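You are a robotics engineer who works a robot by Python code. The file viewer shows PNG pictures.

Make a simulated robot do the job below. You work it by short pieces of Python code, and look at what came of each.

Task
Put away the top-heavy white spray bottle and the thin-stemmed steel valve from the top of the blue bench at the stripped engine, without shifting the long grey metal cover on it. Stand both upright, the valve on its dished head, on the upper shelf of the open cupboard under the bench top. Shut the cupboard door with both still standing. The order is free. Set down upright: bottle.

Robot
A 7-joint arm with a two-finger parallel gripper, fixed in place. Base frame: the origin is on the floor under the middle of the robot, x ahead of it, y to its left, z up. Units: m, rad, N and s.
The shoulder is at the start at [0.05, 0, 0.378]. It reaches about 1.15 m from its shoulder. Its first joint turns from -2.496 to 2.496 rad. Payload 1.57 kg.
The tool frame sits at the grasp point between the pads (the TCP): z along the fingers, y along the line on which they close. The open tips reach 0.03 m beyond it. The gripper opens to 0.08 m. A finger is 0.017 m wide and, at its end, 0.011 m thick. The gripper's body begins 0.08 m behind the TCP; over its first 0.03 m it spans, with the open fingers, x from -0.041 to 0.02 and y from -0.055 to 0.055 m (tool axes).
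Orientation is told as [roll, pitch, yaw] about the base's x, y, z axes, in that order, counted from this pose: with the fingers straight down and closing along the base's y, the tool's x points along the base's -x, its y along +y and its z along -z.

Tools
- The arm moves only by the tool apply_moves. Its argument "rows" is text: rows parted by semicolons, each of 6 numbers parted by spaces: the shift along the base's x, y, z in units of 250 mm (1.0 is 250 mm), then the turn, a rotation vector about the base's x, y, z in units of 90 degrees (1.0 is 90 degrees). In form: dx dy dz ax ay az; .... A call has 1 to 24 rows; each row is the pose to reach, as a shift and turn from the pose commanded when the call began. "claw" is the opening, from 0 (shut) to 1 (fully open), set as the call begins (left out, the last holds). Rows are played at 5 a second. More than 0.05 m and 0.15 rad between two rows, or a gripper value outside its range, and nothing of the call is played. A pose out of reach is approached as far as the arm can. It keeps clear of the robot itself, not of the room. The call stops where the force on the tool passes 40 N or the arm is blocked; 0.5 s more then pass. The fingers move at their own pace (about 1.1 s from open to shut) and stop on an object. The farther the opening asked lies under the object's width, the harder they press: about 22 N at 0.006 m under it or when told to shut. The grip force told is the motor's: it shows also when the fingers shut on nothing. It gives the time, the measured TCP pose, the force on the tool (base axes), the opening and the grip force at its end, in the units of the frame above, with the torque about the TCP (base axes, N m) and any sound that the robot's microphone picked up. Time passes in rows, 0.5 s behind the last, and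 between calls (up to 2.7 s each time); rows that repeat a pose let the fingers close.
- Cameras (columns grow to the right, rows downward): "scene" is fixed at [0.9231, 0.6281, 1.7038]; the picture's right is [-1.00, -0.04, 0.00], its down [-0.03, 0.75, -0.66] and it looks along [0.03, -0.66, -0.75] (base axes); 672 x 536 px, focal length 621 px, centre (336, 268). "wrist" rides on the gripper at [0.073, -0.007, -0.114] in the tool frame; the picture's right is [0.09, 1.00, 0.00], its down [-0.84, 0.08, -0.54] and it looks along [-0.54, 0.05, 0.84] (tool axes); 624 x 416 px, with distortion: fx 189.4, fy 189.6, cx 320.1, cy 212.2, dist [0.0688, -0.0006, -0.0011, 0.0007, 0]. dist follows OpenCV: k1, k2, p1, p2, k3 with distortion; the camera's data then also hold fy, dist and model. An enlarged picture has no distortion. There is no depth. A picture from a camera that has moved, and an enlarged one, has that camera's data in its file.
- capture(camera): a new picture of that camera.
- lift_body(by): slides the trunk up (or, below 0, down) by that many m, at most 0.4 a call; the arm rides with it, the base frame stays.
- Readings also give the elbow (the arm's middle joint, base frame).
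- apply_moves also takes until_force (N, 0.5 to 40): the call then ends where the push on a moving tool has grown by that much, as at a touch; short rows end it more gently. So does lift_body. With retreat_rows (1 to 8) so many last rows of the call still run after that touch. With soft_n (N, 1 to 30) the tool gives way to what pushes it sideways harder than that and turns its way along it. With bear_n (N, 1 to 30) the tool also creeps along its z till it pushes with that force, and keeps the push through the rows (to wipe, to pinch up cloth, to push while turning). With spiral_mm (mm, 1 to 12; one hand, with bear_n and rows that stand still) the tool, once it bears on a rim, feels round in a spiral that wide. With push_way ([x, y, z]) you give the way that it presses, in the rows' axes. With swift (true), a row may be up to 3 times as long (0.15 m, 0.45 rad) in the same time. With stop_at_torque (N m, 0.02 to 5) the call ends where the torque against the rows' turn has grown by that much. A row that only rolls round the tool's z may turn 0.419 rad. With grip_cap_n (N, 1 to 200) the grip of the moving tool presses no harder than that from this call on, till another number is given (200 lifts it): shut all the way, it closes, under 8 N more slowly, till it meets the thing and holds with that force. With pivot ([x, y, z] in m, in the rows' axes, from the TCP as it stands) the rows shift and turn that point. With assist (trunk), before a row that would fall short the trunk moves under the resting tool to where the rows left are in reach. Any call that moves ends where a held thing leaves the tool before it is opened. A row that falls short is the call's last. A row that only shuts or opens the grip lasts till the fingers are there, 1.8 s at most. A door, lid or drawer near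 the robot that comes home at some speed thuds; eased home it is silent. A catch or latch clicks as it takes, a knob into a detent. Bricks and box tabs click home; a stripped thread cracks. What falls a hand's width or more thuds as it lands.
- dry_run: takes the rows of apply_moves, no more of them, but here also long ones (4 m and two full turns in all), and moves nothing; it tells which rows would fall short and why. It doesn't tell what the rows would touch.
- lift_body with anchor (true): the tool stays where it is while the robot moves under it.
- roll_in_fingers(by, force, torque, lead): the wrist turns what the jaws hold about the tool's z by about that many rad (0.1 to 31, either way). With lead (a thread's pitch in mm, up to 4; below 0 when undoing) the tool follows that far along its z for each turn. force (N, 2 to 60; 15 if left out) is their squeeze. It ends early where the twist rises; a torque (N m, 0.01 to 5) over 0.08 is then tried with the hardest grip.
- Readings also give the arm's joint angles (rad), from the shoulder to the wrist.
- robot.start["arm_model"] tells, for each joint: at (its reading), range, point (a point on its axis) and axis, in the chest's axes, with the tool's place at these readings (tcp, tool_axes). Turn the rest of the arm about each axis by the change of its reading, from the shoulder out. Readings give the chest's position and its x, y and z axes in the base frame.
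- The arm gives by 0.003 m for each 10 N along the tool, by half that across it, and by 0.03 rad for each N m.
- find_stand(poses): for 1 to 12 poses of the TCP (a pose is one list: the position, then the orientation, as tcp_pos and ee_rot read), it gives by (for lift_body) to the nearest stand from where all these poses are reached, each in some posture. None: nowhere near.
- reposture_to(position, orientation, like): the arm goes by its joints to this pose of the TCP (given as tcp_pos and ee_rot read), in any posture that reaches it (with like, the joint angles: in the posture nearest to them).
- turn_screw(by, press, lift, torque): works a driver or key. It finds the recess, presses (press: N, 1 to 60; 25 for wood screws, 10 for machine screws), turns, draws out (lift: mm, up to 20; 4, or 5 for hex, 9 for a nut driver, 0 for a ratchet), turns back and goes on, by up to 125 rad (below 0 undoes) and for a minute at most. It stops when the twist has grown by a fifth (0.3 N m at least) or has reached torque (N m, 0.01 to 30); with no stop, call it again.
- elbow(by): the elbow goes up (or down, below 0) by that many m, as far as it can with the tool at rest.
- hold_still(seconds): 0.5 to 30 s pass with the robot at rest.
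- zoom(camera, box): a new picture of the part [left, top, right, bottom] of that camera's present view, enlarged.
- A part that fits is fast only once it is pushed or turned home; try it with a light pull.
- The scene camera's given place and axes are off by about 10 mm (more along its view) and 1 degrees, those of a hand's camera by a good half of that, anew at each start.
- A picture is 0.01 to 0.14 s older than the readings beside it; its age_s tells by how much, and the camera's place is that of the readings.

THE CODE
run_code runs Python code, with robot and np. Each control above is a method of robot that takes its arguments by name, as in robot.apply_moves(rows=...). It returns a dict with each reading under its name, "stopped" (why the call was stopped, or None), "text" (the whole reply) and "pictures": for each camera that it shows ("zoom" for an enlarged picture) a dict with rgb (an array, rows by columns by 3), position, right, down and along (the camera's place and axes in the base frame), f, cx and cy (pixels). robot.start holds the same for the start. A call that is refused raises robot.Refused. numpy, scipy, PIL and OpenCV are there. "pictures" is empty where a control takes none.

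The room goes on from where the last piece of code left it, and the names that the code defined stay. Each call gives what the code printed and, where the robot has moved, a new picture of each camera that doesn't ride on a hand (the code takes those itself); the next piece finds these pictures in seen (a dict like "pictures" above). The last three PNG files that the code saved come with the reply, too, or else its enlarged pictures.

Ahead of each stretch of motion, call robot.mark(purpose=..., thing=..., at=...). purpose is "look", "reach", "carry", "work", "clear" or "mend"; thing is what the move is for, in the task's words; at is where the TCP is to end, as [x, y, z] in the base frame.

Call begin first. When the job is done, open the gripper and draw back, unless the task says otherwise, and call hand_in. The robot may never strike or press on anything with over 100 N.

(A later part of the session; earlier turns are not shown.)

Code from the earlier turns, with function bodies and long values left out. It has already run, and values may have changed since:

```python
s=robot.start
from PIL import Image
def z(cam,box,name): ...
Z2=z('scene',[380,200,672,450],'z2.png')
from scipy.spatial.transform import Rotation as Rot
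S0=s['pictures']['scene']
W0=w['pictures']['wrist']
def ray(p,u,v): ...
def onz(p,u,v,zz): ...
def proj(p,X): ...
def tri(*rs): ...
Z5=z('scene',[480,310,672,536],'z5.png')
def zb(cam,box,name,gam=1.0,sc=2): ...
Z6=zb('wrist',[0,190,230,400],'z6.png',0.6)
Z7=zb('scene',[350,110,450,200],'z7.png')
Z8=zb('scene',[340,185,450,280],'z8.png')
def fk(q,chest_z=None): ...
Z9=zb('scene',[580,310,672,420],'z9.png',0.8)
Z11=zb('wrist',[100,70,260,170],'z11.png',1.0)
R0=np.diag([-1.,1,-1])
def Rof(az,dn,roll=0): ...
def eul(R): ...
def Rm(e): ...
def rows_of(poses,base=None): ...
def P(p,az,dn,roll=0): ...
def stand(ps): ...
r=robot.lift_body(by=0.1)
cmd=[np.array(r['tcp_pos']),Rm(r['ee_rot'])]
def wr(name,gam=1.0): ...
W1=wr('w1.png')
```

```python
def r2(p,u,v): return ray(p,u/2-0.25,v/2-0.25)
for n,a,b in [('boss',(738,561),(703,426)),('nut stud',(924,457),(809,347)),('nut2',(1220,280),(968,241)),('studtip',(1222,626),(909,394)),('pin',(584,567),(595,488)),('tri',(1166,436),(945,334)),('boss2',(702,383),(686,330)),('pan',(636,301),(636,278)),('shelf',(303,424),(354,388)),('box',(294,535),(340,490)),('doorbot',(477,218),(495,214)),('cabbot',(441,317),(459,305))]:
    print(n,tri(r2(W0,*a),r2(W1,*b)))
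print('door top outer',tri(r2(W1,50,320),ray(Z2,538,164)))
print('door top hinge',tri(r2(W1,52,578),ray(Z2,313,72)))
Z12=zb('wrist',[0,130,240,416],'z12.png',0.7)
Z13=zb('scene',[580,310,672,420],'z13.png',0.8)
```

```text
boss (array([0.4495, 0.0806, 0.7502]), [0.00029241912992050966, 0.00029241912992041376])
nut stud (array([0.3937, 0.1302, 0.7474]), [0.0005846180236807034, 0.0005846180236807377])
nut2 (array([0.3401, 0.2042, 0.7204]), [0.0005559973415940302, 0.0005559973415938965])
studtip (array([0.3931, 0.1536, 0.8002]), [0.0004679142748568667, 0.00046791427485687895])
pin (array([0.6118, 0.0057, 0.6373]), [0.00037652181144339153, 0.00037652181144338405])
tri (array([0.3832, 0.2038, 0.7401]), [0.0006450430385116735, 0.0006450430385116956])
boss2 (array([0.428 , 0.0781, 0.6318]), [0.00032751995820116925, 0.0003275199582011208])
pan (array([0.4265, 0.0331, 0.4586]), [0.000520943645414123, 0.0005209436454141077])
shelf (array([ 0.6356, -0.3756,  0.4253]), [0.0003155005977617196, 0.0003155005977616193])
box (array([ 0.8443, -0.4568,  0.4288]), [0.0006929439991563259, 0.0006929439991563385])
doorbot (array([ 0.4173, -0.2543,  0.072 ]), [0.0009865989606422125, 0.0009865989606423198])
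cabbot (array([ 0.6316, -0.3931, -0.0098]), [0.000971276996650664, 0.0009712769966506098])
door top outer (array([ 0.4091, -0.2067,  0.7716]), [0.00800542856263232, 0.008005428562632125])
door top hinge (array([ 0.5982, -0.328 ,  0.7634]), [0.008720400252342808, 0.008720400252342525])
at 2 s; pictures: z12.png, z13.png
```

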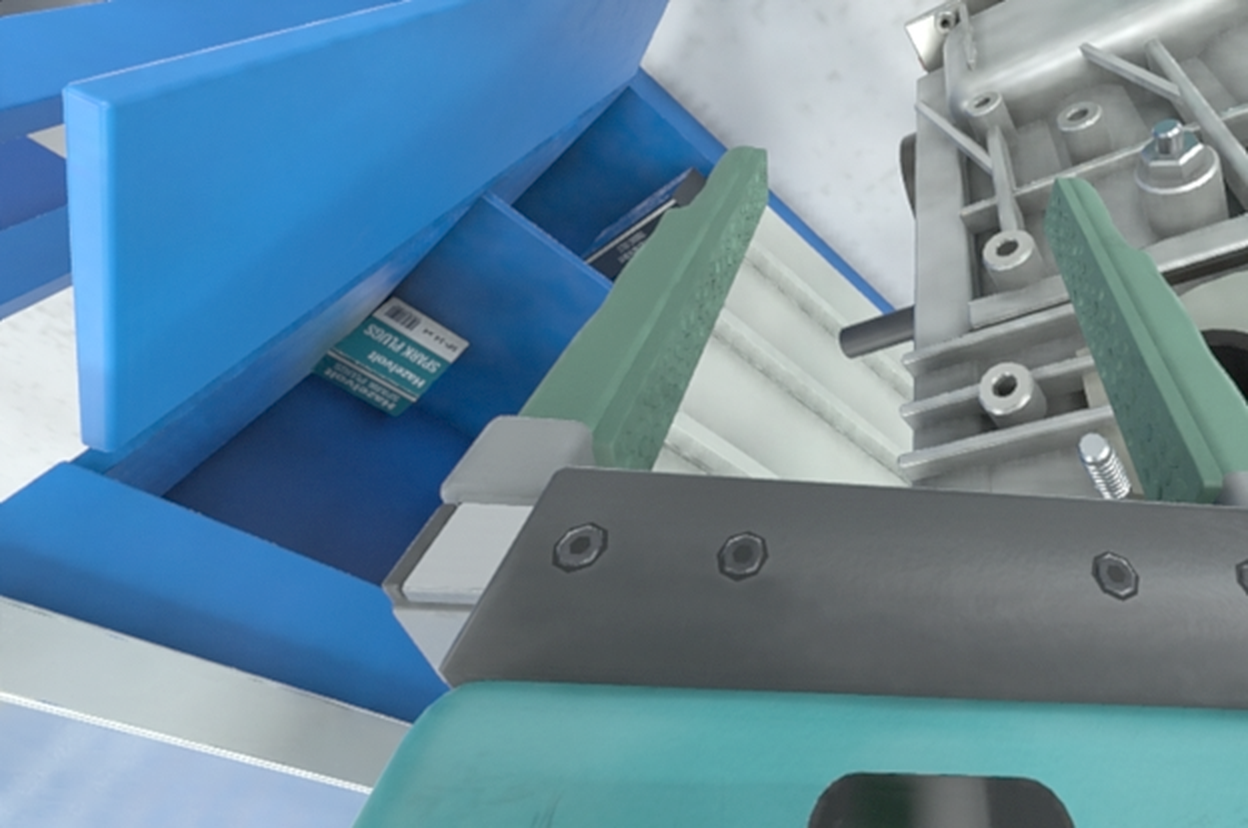

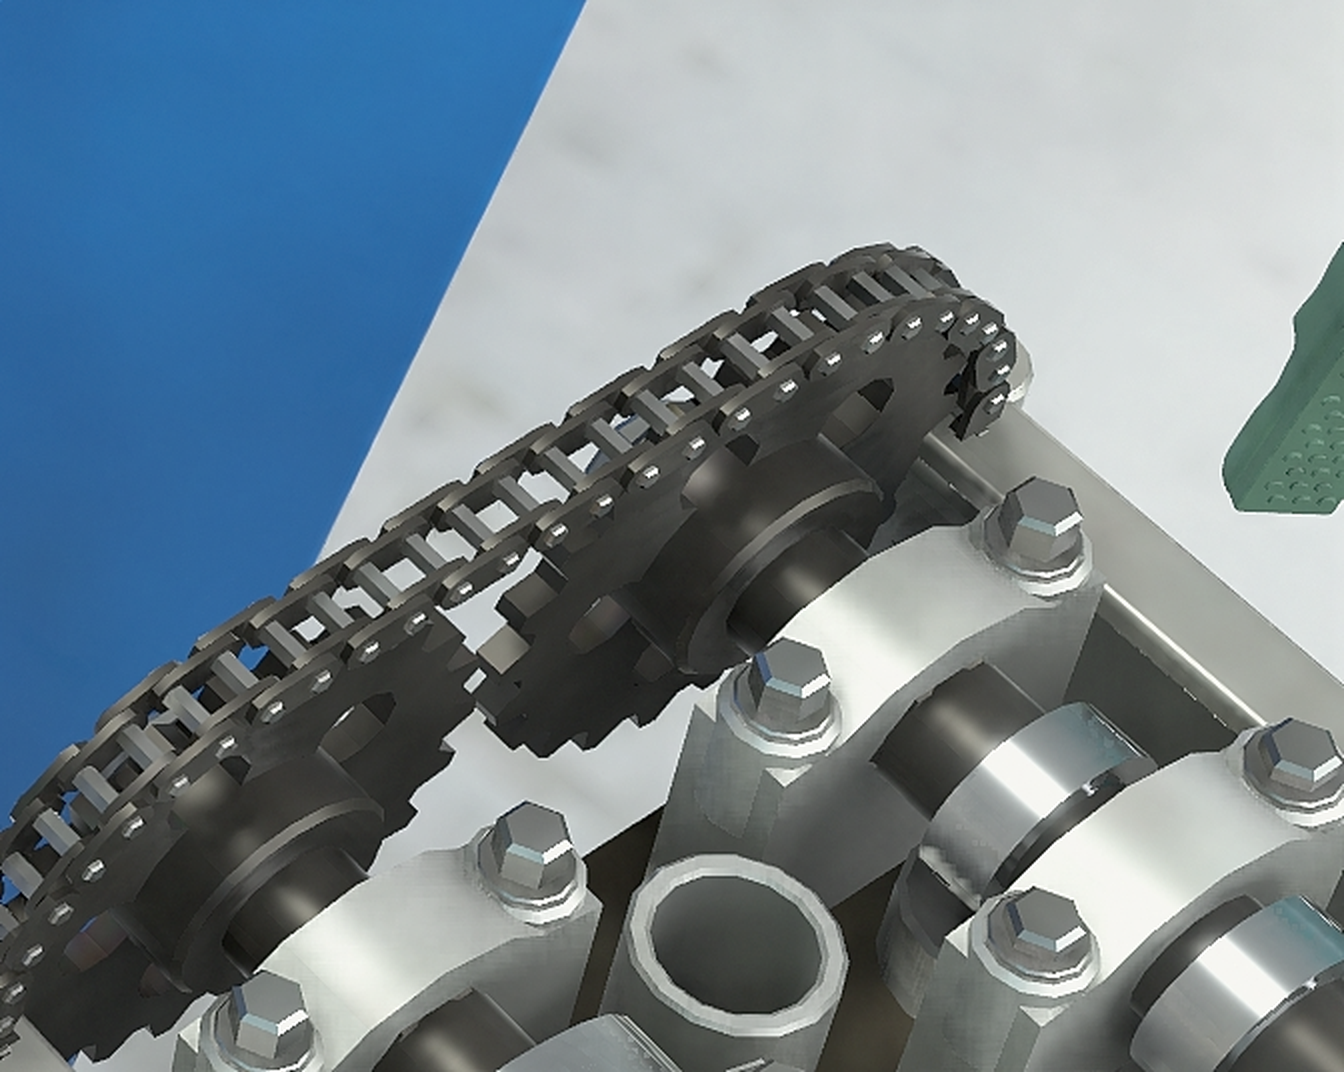

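```python
from scipy.interpolate import CubicSpline, PchipInterpolator
from scipy.spatial.transform import RotationSpline
def path(wps,step=0.04,astep=0.12,start=None,ease=True,n=None):
    ps=[tuple(start or cmd)]+list(wps)
    Pp=np.array([p for p,R in ps]); Rs=Rot.from_matrix(np.array([R for p,R in ps]))
    seg=[max(np.linalg.norm(Pp[i+1]-Pp[i])/step,(Rs[i+1]*Rs[i].inv()).magnitude()/astep,1e-3) for i in range(len(ps)-1)]
    t=np.r_[0,np.cumsum(seg)]
    fp=PchipInterpolator(t,Pp)
    rv=(Rs*Rs[0].inv()).as_rotvec(); fr=PchipInterpolator(t,rv)
    N=n or max(2,int(np.ceil(t[-1]))+(2 if ease else 0))
    while True:
        v=np.ones(N)
        if ease and N>=4: v[0]=v[-1]=0.35; v[1]=v[-2]=0.75
        tt=np.cumsum(v)/v.sum()*t[-1]
        out=[(fp(x),(Rot.from_rotvec(fr(x))*Rs[0]).as_matrix()) for x in tt]
        al=[ps[0]]+out
        ok=all(np.linalg.norm(al[i+1][0]-al[i][0])<0.049 and Rot.from_matrix(al[i+1][1]@al[i][1].T).magnitude()<0.147 for i in range(N))
        if ok: return out
        N+=1
LOG=[]
def azdn(R):
    zt=R[:,2]; return np.degrees(np.arctan2(zt[1],zt[0])),np.degrees(np.arcsin(-zt[2])),np.degrees(np.arcsin(R[2,1]))
def go(poses,check=True,**kw):
    global cmd
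    assert len(poses)<=24,len(poses)
    rows=rows_of(poses)
    if check:
        d=robot.dry_run(rows=rows)['text']
        if 'every row is in reach' not in d:
            print('NOT RUN:',d); return None
    r=robot.apply_moves(rows=rows,**kw)
    LOG.append(r)
    pm,Rr=np.array(r['tcp_pos']),Rm(r['ee_rot'])
    if r['stopped'] or np.linalg.norm(pm-poses[-1][0])>0.006: cmd=[pm,Rr]
    else: cmd=[np.array(poses[-1][0]),poses[-1][1]]
    print(r['text']); print('stopped',r['stopped'],'err',pm-poses[-1][0],Rot.from_matrix(Rr@poses[-1][1].T).as_rotvec(),'az,dn,roll',np.round(azdn(Rr),2))
    return r
pp=path([P((0.42,-0.05,0.86),-10,73),P((0.52,-0.125,0.93),-20,45)])
print(len(pp))
robot.mark(purpose='reach',thing='white spray bottle',at=[0.52,-0.125,0.93])
r=go(pp)
W2=wr('w2.png')
```

```text
10
time_s: 4.1
tcp_pos: [0.518, -0.1253, 0.9321]
ee_rot: [0.005, -0.78, -0.353]
force: [-0.3, -1.0, 0.2]
ft_torque: [0.0, -0.01, 0.01]
width: 0.0797
grasp_force: 0.1
joint angles: [-0.154, -0.07, 0.175, 0.372, -0.712, 0.387, 0.497]
elbow: [0.1084, -0.0802, 1.0797]
joints allow a turn about the tool's z of: [3.491, -3.84]
trunk travel left (down, up): [-0.198, 0.012]
chest position: [-0.0003, 0.0006, 0.5644]
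chest axes: [[1.0, 0.0, -0.0003], [0.0, 1.0, -0.0005], [0.0003, 0.0005, 1.0]]
stopped None err [-0.002  -0.0003  0.0021] [ 0.0052  0.0038 -0.0004] az,dn,roll [-19.82  45.31   0.2 ]
at 4 s; pictures: scene, w2.png
```

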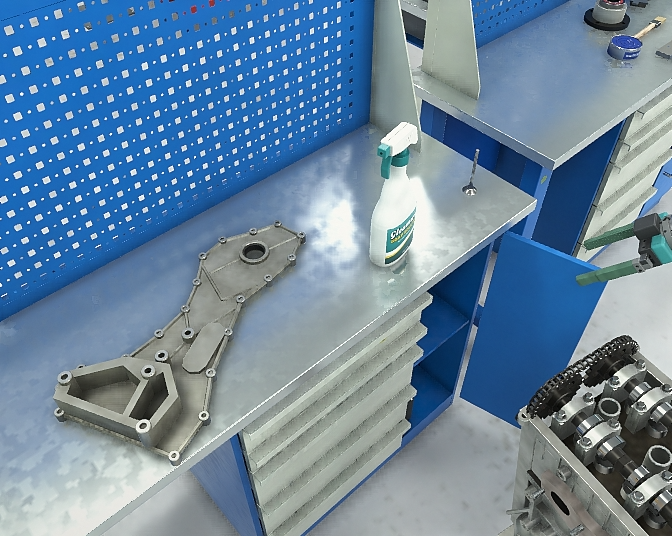

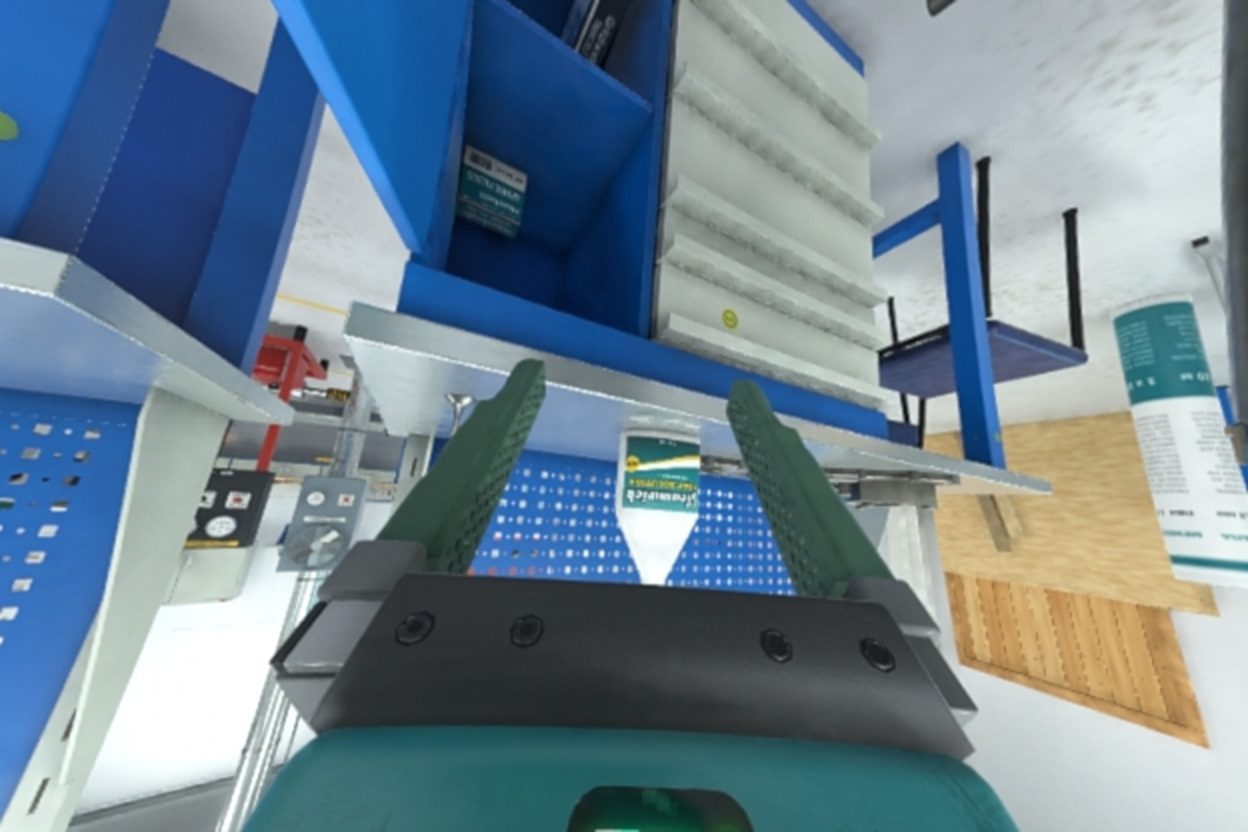

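```python
R2=r
A1=zb('wrist',[150,0,380,190],'a1.png',0.7)
A2=zb('wrist',[200,170,400,300],'a2.png',1.0)
A3=zb('scene',[560,200,672,300],'a3.png',0.8)
```

```text
at 4 s; pictures: a1.png, a2.png, a3.png
```

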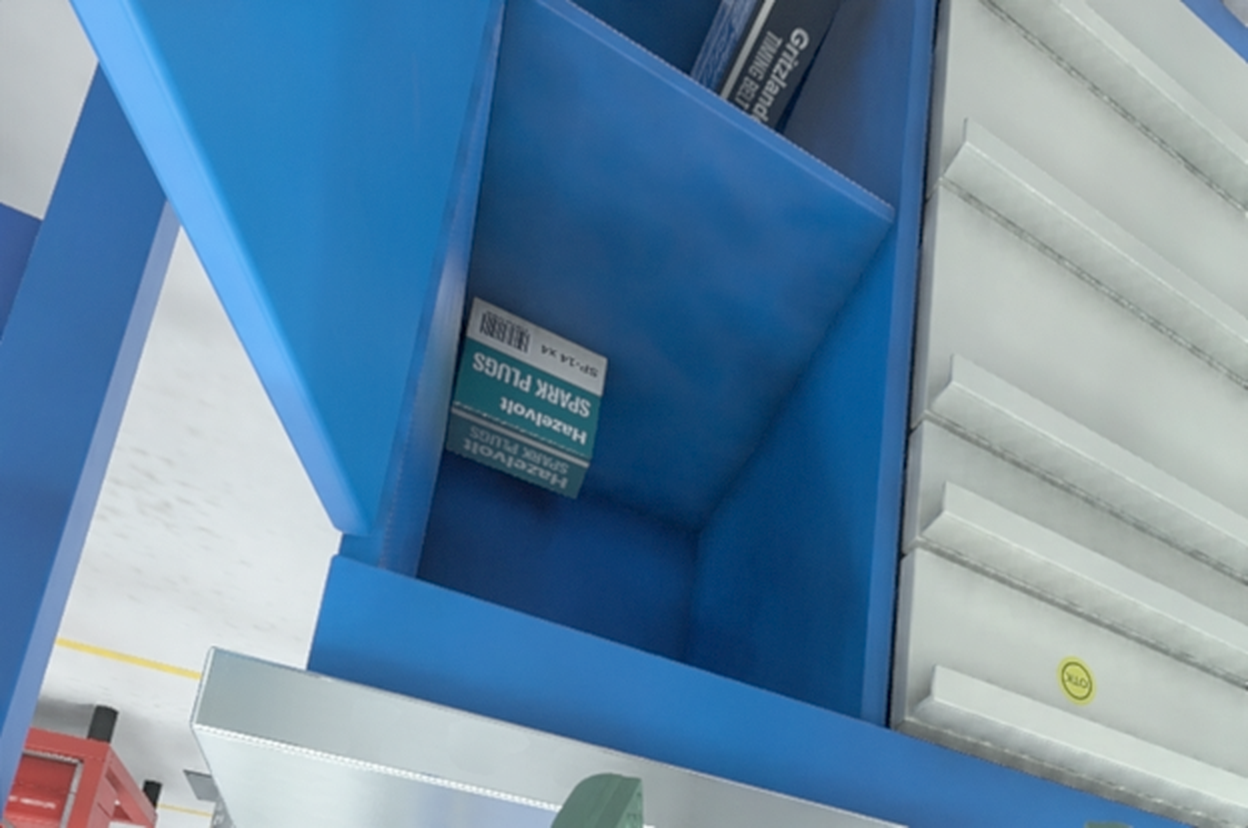

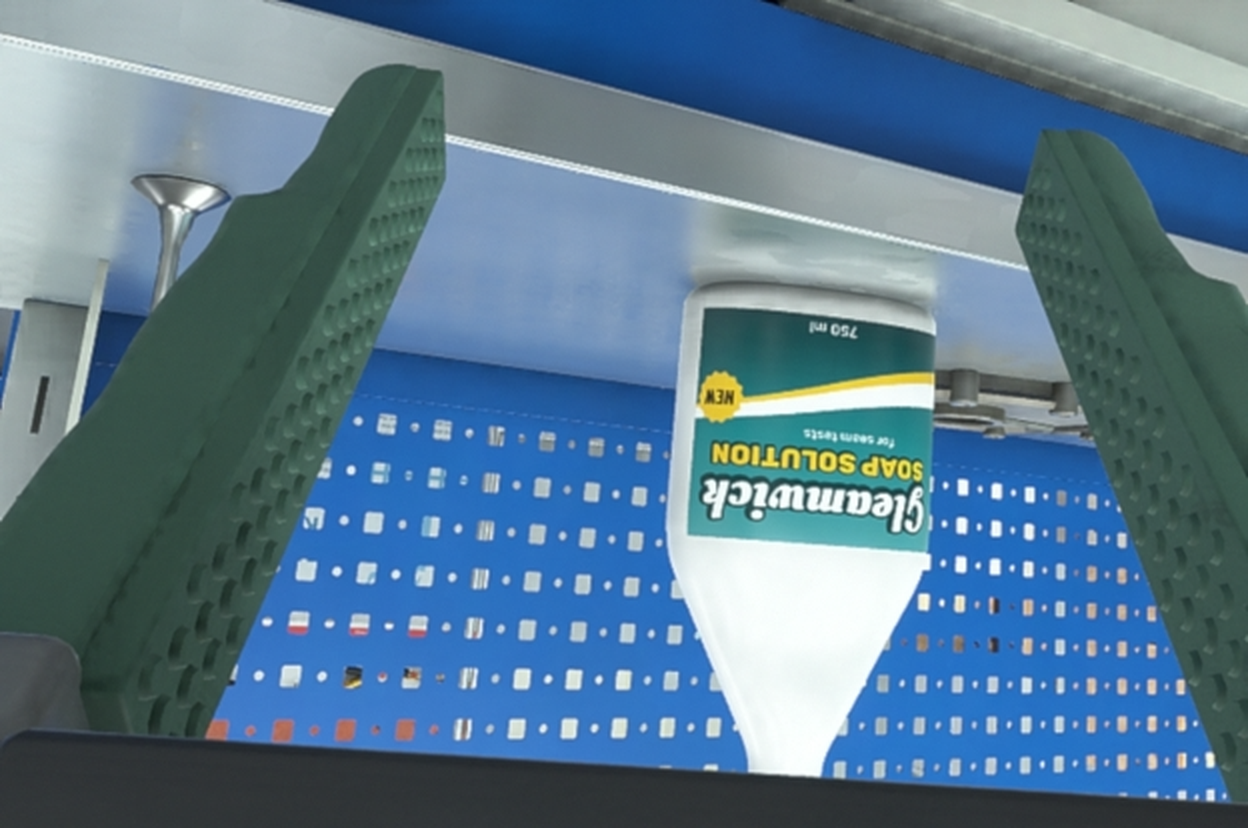

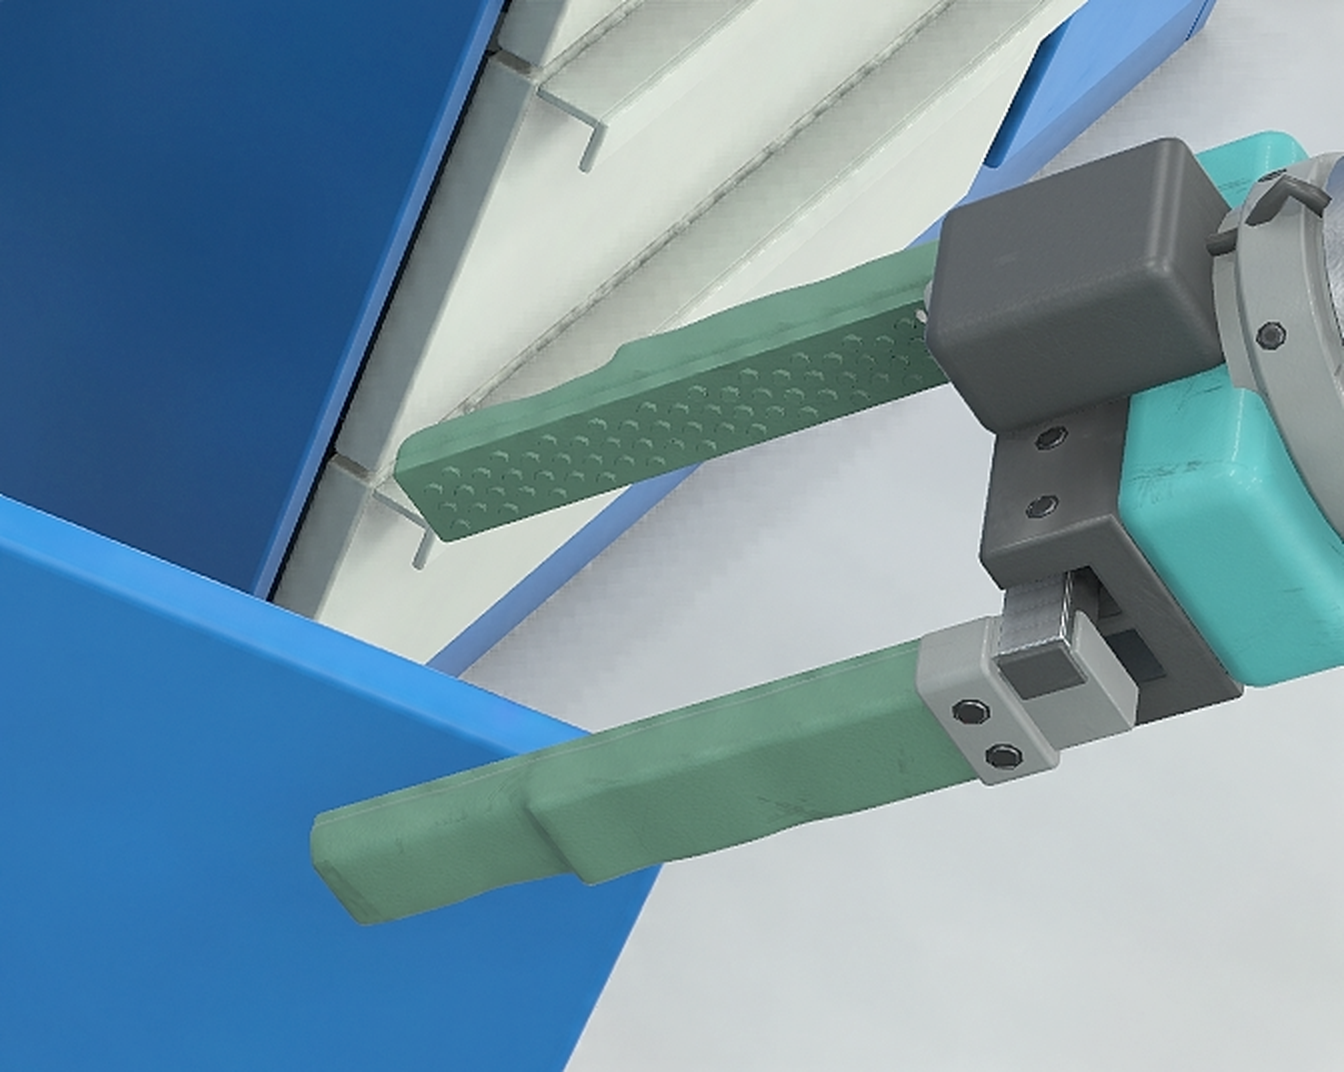

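```python
A4=zb('scene',[440,140,570,250],'a4.png',0.8)
A5=zb('scene',[385,285,515,440],'a5.png',0.6)
A6=zb('wrist',[0,90,240,260],'a6.png',0.9)
```

```text
at 4 s; pictures: a4.png, a5.png, a6.png
```

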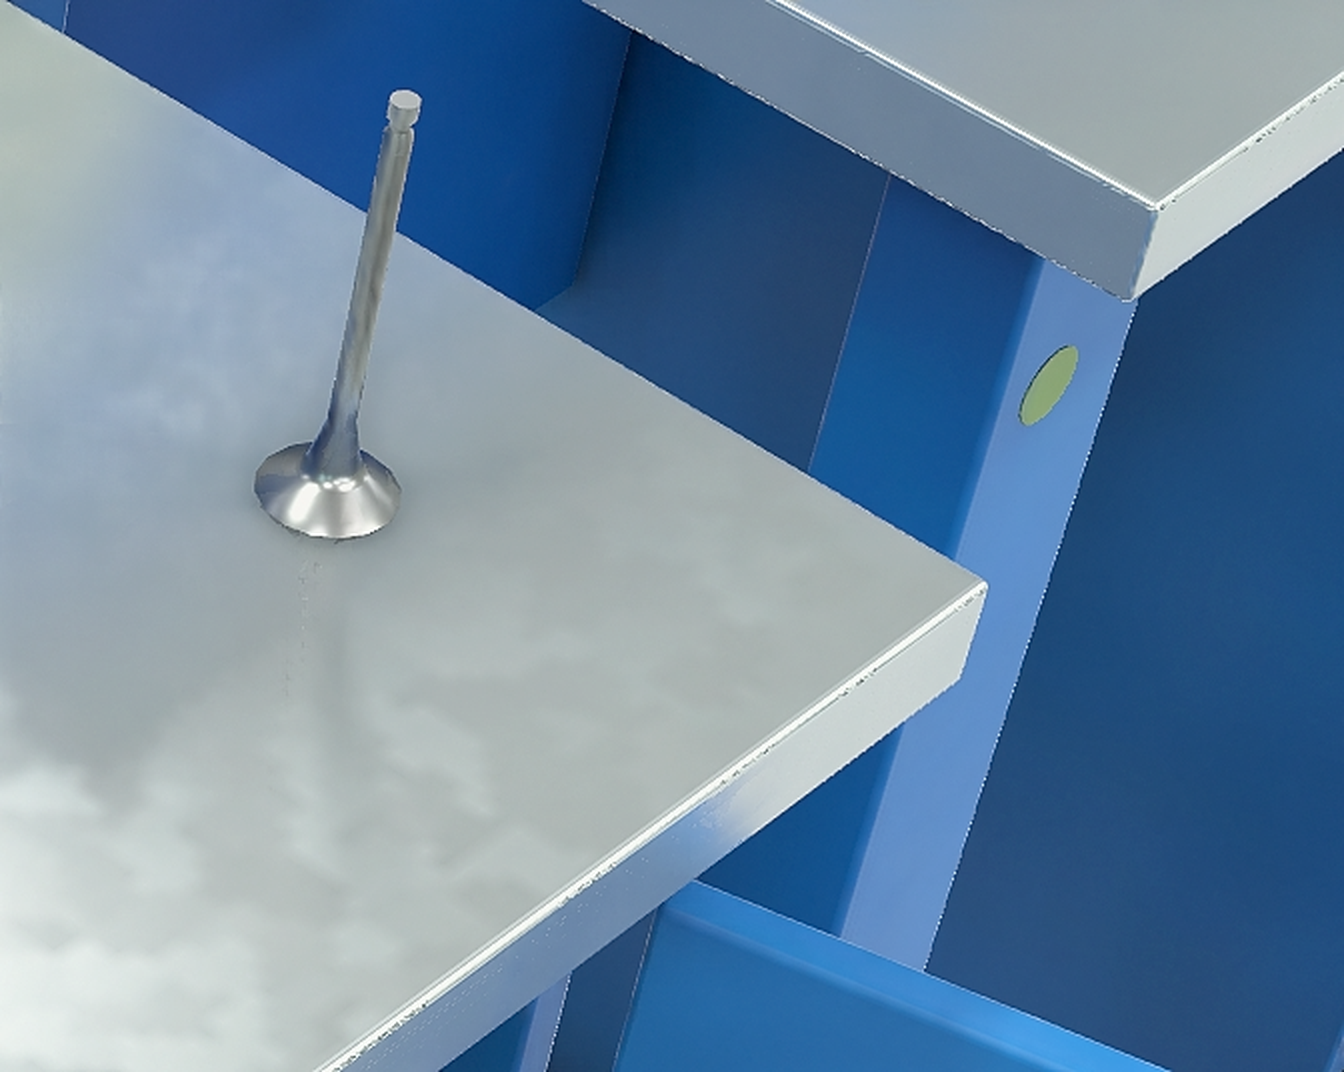

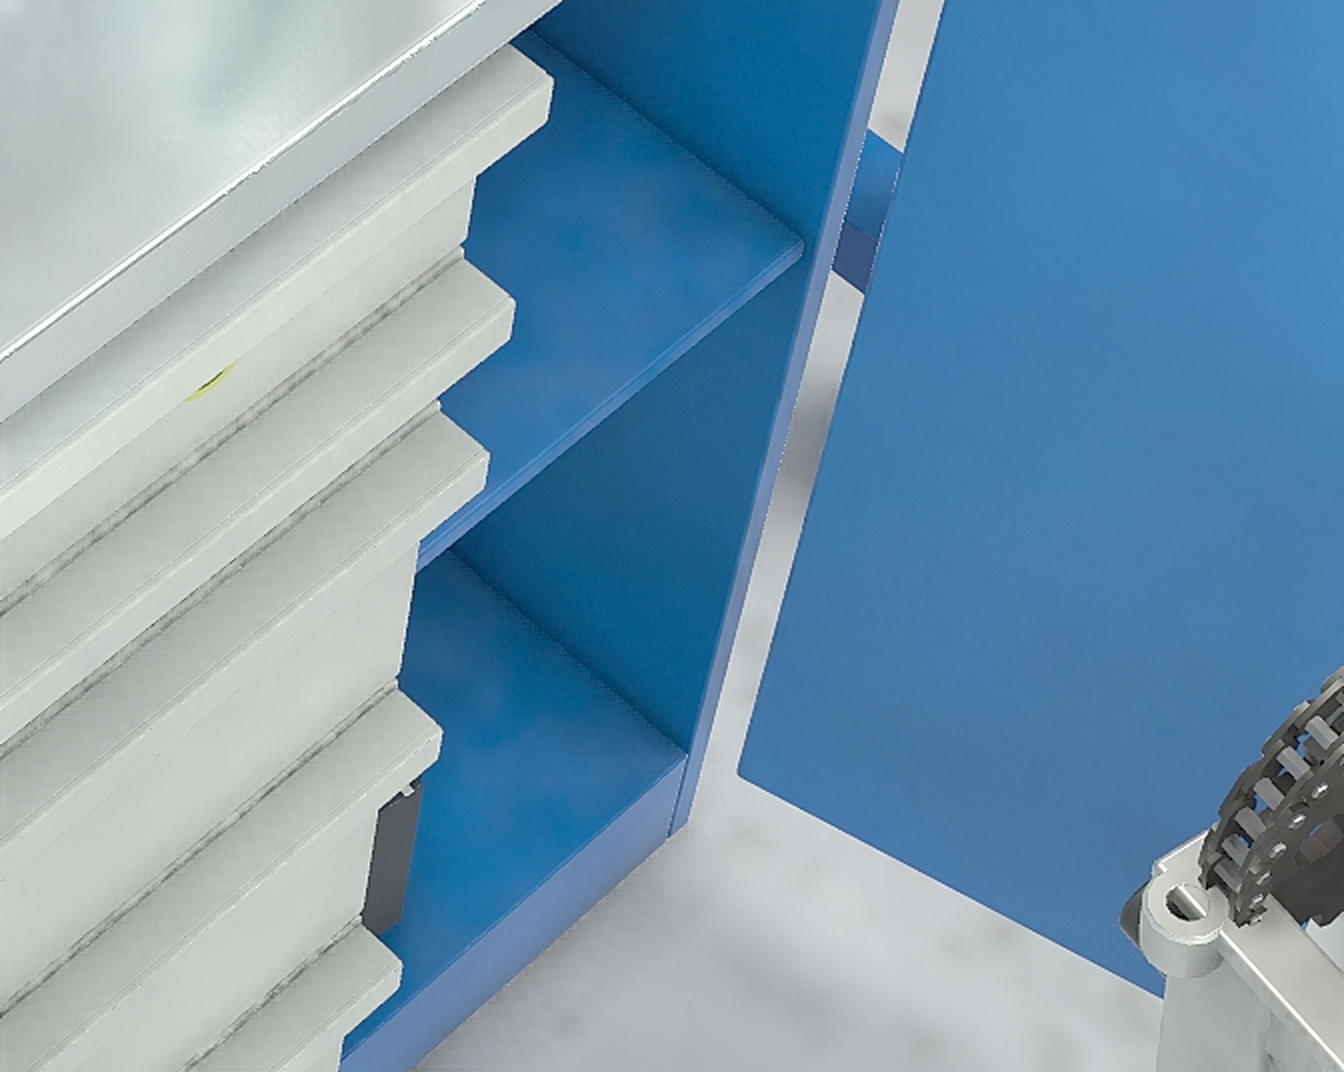

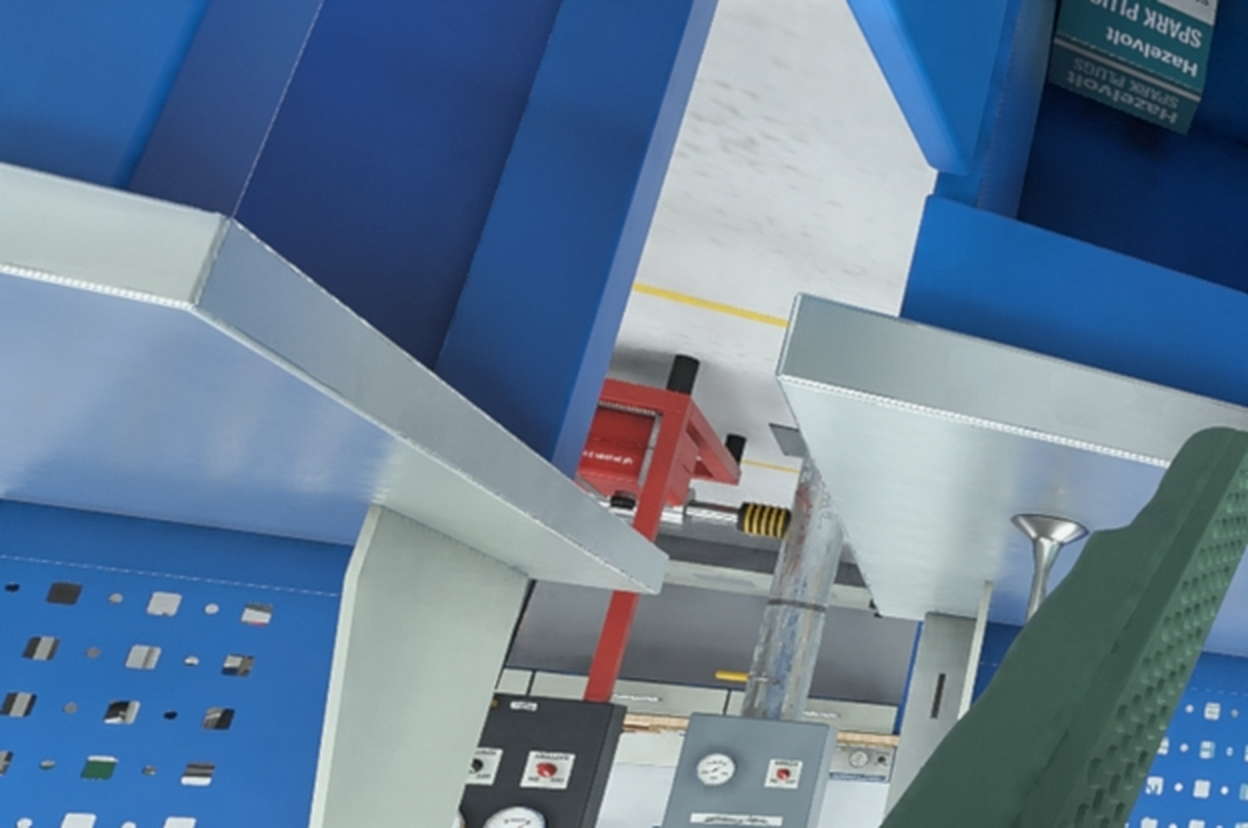

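```python
from scipy.optimize import least_squares
def isw(p): return abs(p['position'][2]-1.7038)>1e-3
def axes(p): return np.array([p['right'],p['down'],p['along']]).T
def corr(p,c):
    e=c[6:12] if isw(p) else c[0:6]
    A=axes(p); U,_,Vt=np.linalg.svd(A); A=U@Vt
    A2_=A@Rot.from_rotvec(e[3:]).as_matrix()
    q={k:v for k,v in p.items()}; q['position']=np.array(p['position'])+A@e[:3]
    q['right'],q['down'],q['along']=A2_.T
    return q
def big(p):
    q=dict(p); 
    for k in ['f','fy','cx','cy']: q[k]=p[k]*2
    return q
B0,B1,B2=big(W0),big(W1),big(W2)
OBS={
'bc_top':[(A4,987,584),(A6,778,375),(A1,192,722)],
'bc_bot':[(A4,960,679),(A6,798,293),(A1,211,647)],
'b2_top':[(A4,1158,209),(A6,193,307)],
'b2_bot':[(A4,1128,301),(A6,228,214)],
'valve':[(A4,328,490),(A2,181,189),(A6,1050,526)],
'shelfR':[(A5,803,243),(Z6,563,96),(Z12,485,196)],
'floorR':[(A5,686,756),(Z11,868,775),(Z12,630,84)],
'cab0':[(A5,687,822),(Z11,905,708)],
'cab1':[(A5,668,838),(Z11,925,728)],
'door_th':[(Z12,104,451),(A1,357,534)],
'door_to':[(Z12,107,105),(Z2,539,163)],
'rail':[(Z12,66,461),(A1,334,555)],
'box1':[(Z6,557,313),(Z12,469,344),(A1,607,359)],
'box2':[(Z6,436,245),(Z12,394,296),(A1,475,297)],
'box3':[(Z6,433,437),(Z12,396,418),(A1,576,499)],
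'ml':[(Z8,789,724),(A2,834,328)],
'h1':[(A5,553,80),(A1,931,697)],'h2':[(A5,516,301),(A1,942,512)],'h3':[(A5,490,455),(A1,951,382)],'h4':[(A5,441,729),(A1,966,141)],
'brk':[(Z7,917,515),(A2,104,260),(A6,988,581)],
'pin':[(B0,584,567),(B1,595,488),(B2,931,10)],
}
def pose(r): return np.array(r['tcp_pos']),Rm(r['ee_rot'])
T2=pose(R2); T1=(np.array([0.3953,0.0365,0.8365]),Rm([-0.001,-0.001,0]))
FIX=[]
def addfix(T,pt,p,u,v): FIX.append((T[0]+T[1]@np.array(pt),p,u,v))
hw=0.0398
addfix(T2,(0.0075,-hw,0.03),A2,441,72);addfix(T2,(-0.0075,-hw,0.03),A2,445,180)
addfix(T2,(0.0075,hw,0.03),A2,1043,130);addfix(T2,(-0.0075,hw,0.03),A2,1016,232)
addfix(T2,(0.0075,-hw,0.03),A3,445,541);addfix(T2,(-0.0075,-hw,0.03),A3,399,480)
addfix(T1,(0.0075,-hw,0.03),Z13,1330,515);addfix(T1,(-0.0075,-hw,0.03),Z13,1237,511)
def rerr(p,c,X,u,v):
    q=corr(p,c); o,d=ray(q,u,v); w_=X-o; L=np.linalg.norm(w_)
    return np.cross(d,w_)/(0.0007+(0.002 if isw(p) else 0.0005)*L)
def solve(extra=None):
    names=list(OBS)
    X0=np.concatenate([tri(*[ray(p,u,v) for p,u,v in OBS[n]])[0] for n in names])
    def res(x):
        c=x[:12]; L={n:x[12+3*i:15+3*i] for i,n in enumerate(names)}
        out=[c[:3]/np.array([0.008,0.008,0.015]),c[3:6]/0.015,c[6:9]/0.005,c[9:12]/0.009]
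        for n in names:
            for p,u,v in OBS[n]: out.append(rerr(p,c,L[n],u,v))
        for X,p,u,v in FIX: out.append(rerr(p,c,X,u,v))
        out.append(np.array([L['cab0'][2],L['cab1'][2],L['valve'][2]-0.001-L['bc_top'][2],L['brk'][2]-L['bc_top'][2],L['box1'][2]-L['shelfR'][2],L['box2'][2]-L['shelfR'][2]])/0.002)
        for a in ['h2','h3','h4']: out.append((L[a]-L['h1'])[:2]/0.002)
        if extra: out.append(extra(L))
        return np.concatenate(out)
    sol=least_squares(res,np.r_[np.zeros(12),X0],loss='soft_l1')
    c=sol.x[:12]; L={n:sol.x[12+3*i:15+3*i] for i,n in enumerate(names)}
    print('cost',sol.cost,'scene',c[:6],'wrist',c[6:])
    for n in names: print(n,L[n],np.round([np.linalg.norm(rerr(p,c,L[n],u,v)) for p,u,v in OBS[n]],1))
    print(np.round([np.linalg.norm(rerr(p,c,X,u,v)) for X,p,u,v in FIX],1))
    return c,L
C,L=solve()
```

```text
cost 14.214092884786952 scene [ 0.0026 -0.0016  0.0087  0.0167 -0.0119 -0.0057] wrist [ 0.0001  0.0003 -0.0055  0.0065  0.0109 -0.0094]
bc_top [ 0.5675 -0.3531  0.859 ] [0.3 0.1 0.6]
bc_bot [ 0.5672 -0.3529  0.8334] [0.2 0.1 0.1]
b2_top [ 0.5096 -0.4807  0.86  ] [0.3 0.3]
b2_bot [ 0.5093 -0.4821  0.8327] [0.4 0.5]
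valve [ 0.7023 -0.3754  0.8603] [0.2 0.1 0.1]
shelfR [ 0.6386 -0.3733  0.4298] [0.3 0.3 0.7]
floorR [ 0.6344 -0.3717  0.0705] [0.1 0.6 0.8]
cab0 [ 0.6239 -0.3816 -0.0001] [0.3 0.4]
cab1 [ 0.6332 -0.3729  0.0001] [0.2 0.4]
door_th [ 0.6214 -0.3704  0.7523] [0.7 0.6]
door_to [ 0.4172 -0.2426  0.7585] [0.4 0.4]
rail [ 0.6222 -0.3811  0.7593] [0.4 0.3]
box1 [ 0.8459 -0.4476  0.4298] [0.3 0.4 0.2]
box2 [ 0.7814 -0.5101  0.4297] [0.  0.2 0.1]
box3 [ 0.8787 -0.4809  0.5165] [0.4 0.6 0.2]
ml [ 0.8401 -0.1827  0.8769] [0.2 0.3]
h1 [ 0.7766 -0.1758  0.7536] [0.2 0.5]
h2 [ 0.7765 -0.1758  0.6491] [0.4 0.5]
h3 [ 0.7765 -0.1753  0.5687] [0.4 0.4]
h4 [ 0.7767 -0.1755  0.4028] [0.1 0.2]
brk [ 0.7986 -0.4972  0.8597] [0.1 0.3 0.2]
pin [0.6086 0.0116 0.641 ] [0.6 0.9 5.2]
[1.1 1.  1.1 0.8 0.1 0.3 0.1 0.8]
at 4 s; pictures: none, as the robot has not moved
```

```python
def cr(p,u,v): return ray(corr(p,C),u,v)
def cz(p,u,v,zz): return onz(corr(p,C),u,v,zz)
def cp(p,X): return proj(corr(p,C),X)
def onplane(p,u,v,X0,n):
    o,d=cr(p,u,v); return o+d*((np.array(X0)-o)@n)/(d@n)
e1=cz(S0,88,535,0.86); e0=L['bc_top']; print(e1, np.degrees(np.arctan2(*(e1-e0)[1::-1])))
sl=cz(A1,891,220,0.43); sb=cz(A1,698,530,0.43); print('shelf L',sl,'back L',sb, np.degrees(np.arctan2(*(sl-L['shelfR'])[1::-1])))
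ang=np.arctan2(*(e1-e0)[1::-1]); U=np.array([np.cos(ang),np.sin(ang),0]); N=np.array([np.sin(ang),-np.cos(ang),0]); O=np.array([*L['shelfR'][:2],0])
def cup(X): X=np.array(X)-O; return np.array([X@U,X@N,X[2]])
def unc(u,n,zz): return O+u*U+n*N+np.array([0,0,zz])
for n in L: print(n,cup(L[n]))
print('sl',cup(sl),'sb',cup(sb))
print('left wall inner/outer',cup(onplane(A1,861,715,unc(0,-0.004,0),N)),cup(onplane(A1,885,722,unc(0,-0.004,0),N)))
# bottle axis
o,d=cr(A2,786,765); nrm=np.cross(d,[0,0,1]); nrm/=np.linalg.norm(nrm)
for nm,uv in dict(collar_top=(676,505),neck=(652,735)).items():
    print(nm,onplane(Z7,*uv,o,nrm))
```

```text
[1.2668 0.3467 0.86  ] 45.02147433601486
shelf L [ 0.7912 -0.2215  0.43  ] back L [ 1.0323 -0.4662  0.43  ] 44.86068596562878
bc_top [-0.0359 -0.0646  0.859 ]
bc_bot [-0.0359 -0.0649  0.8334]
b2_top [-0.1671 -0.0153  0.86  ]
b2_bot [-0.1683 -0.0145  0.8327]
valve [0.0436 0.0466 0.8603]
shelfR [0.     0.     0.4298]
floorR [-0.0018 -0.0041  0.0705]
cab0 [-0.0162 -0.0045 -0.0001]
cab1 [-0.0035 -0.0041  0.0001]
door_th [-0.01   -0.0142  0.7523]
door_to [-0.064  -0.249   0.7585]
rail [-0.017  -0.0061  0.7593]
box1 [0.094  0.1992 0.4298]
box2 [0.0042 0.1977 0.4297]
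box3 [0.0937 0.2459 0.5165]
ml [0.2773 0.0078 0.8769]
h1 [ 0.2373 -0.042   0.7536]
h2 [ 0.2372 -0.042   0.6491]
h3 [ 0.2376 -0.0424  0.5687]
h4 [ 0.2376 -0.0421  0.4028]
brk [0.0255 0.2007 0.8597]
pin [ 0.2511 -0.2933  0.641 ]
sl [0.2153 0.0006 0.43  ] sb [0.2127 0.3442 0.43  ]
left wall inner/outer [ 0.2183 -0.004   0.7541] [ 0.2327 -0.004   0.7537]
collar_top [ 0.8639 -0.197   1.0853]
neck [ 0.8644 -0.1971  1.0457]
at 4 s; pictures: none, as the robot has not moved
```

```python
BX=np.array([0.864,-0.197,0])
a=cz(Z7,526,372,1.125);b=cz(Z7,784,144,1.125); ha=np.arctan2(*(a-b)[1::-1]); print(np.degrees(ha))
H=np.array([np.cos(ha),np.sin(ha),0]); F=np.array([-np.sin(ha),np.cos(ha),0])
def bl(X): X=X-BX; return np.array([X@H,X@F,X[2]-0.86])
for nm,uv,off in [('ridge front',(526,372),0),('ridge back',(784,144),0),('nozzle',(449,517),0),('trig bottom front mid',(487,812),0),('trig bottom front near',(527,826),0.007),('trig bottom back near',(545,815),0.007),('trig knee front',(483,703),0),('trig knee back near',(551,700),0.007),('trig top back',(586,553),0.007),('head back bottom',(858,403),0.013),('head front bottom',(580,551),0.013)]:
    print(nm,bl(onplane(Z7,*uv,BX+off*F,F)))
o,d=cr(Z7,676,505); V=np.array([d[0],d[1],0]);V/=np.linalg.norm(V)
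for nm,uv in [('collar R',(787,505)),('neck R',(747,700)),('neck R low',(745,760))]:
    X=onplane(Z7,*uv,BX,V); print(nm,np.linalg.norm((X-BX)[:2]),X[2]-0.86)
for nm,uv,rr in [('collar top front',(675,572),0.0175),('collar bot front',(668,680),0.0175)]:
    print(nm,bl(onplane(Z7,*uv,BX-rr*V,V)))
for uv in [(750,770),(822,775),(745,745),(828,750),(672,560),(926,565),(667,525),(684,305),(936,320)]:
    print(uv,bl(onplane(A2,*uv,BX,F)))
print('ml',bl(L['ml']))
VX=L['valve'].copy()
o,d=cr(A4,328,490); V2=np.array([d[0],d[1],0]);V2/=np.linalg.norm(V2)
print('valve top',onplane(A4,405,100,VX,V2),'dia',np.linalg.norm(onplane(A4,254,488,VX,V2)-onplane(A4,401,492,VX,V2)),'stem',np.linalg.norm(onplane(A4,361,250,VX,V2)-onplane(A4,393,255,VX,V2)))
for zz in [0.88,0.9,0.92]: print(cz(Z5,318,240,zz),cz(Z9,1015,370,zz))
```

```text
56.649244030680045
ridge front [0.0416 0.     0.2715]
ridge back [-0.0206  0.      0.2715]
nozzle [0.0583 0.     0.2588]
trig bottom front mid [0.044  0.     0.2012]
trig bottom front near [0.045  0.007  0.2028]
trig bottom back near [0.0405 0.007  0.2017]
trig knee front [0.0469 0.     0.2215]
trig knee back near [0.0412 0.007  0.2216]
trig top back [0.035  0.007  0.2419]
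head back bottom [-0.0246  0.013   0.2331]
head front bottom [0.0468 0.013  0.2523]
collar R 0.014980486511840098 0.22658183638181584
neck R 0.012209083322870237 0.193099214825326
neck R low 0.012753680012876547 0.1825921468450583
collar top front [0.0149 0.0092 0.2274]
collar bot front [0.0147 0.0095 0.2093]
(750, 770) [-0.0143 -0.      0.1836]
(822, 775) [0.0149 0.     0.185 ]
(745, 745) [-0.0169 -0.      0.1748]
(828, 750) [0.0169 0.     0.1759]
(672, 560) [-0.0512 -0.      0.1088]
(926, 565) [0.0558 0.     0.1039]
(667, 525) [-0.0543  0.      0.0959]
(684, 305) [-0.0547 -0.      0.0094]
(936, 320) [ 0.0565 -0.      0.0017]
ml [-0.0012  0.0278  0.0169]
valve top [ 0.7025 -0.3754  0.9619] dia 0.030684726086146526 stem 0.006491037462062937
[0.6749 0.1452 0.88  ] [0.4745 0.022  0.88  ]
[0.6809 0.1568 0.9   ] [0.4854 0.0367 0.9   ]
[0.6869 0.1685 0.92  ] [0.4963 0.0513 0.92  ]
at 4 s; pictures: none, as the robot has not moved
```

```python
gz=0.86+0.196
pre=P((0.775,-0.197,gz),0,0)
pp=path([P((0.655,-0.175,1.015),-9,18),pre])
print(len(pp), robot.dry_run(rows=rows_of(pp+[P((0.85,-0.197,gz),0,0),P((0.845,-0.197,gz+0.035),0,0)]))['text'])
robot.mark(purpose='reach',thing='white spray bottle',at=[0.85,-0.197,gz])
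r=go(pp,claw=0.65)
R3=r
W3=wr('w3.png')
D1=zb('wrist',[220,60,420,290],'d1.png')
D2=zb('scene',[360,110,500,222],'d2.png')
```

```text
10 every row is in reach
time_s: 6.7
tcp_pos: [0.7762, -0.1993, 1.0589]
ee_rot: [-0.162, -1.567, 0.161]
force: [-0.2, 0.2, 0.0]
ft_torque: [0.01, 0.02, -0.04]
width: 0.0519
grasp_force: 0.0
joint angles: [-0.705, 0.037, 0.517, 0.126, -0.609, 0.159, -0.527]
elbow: [0.2989, -0.1515, 0.9773]
joints allow a turn about the tool's z of: [3.665, -2.443]
trunk travel left (down, up): [-0.198, 0.012]
chest position: [0.0015, -0.0009, 0.5635]
chest axes: [[1.0, 0.0, -0.0015], [0.0, 1.0, 0.0], [0.0015, 0.0, 1.0]]
stopped None err [ 0.0012 -0.0023  0.0029] [-0.0006  0.0037 -0.001 ] az,dn,roll [-0.06  0.21 -0.04]
at 7 s; pictures: scene, w3.png, d1.png, d2.png
```

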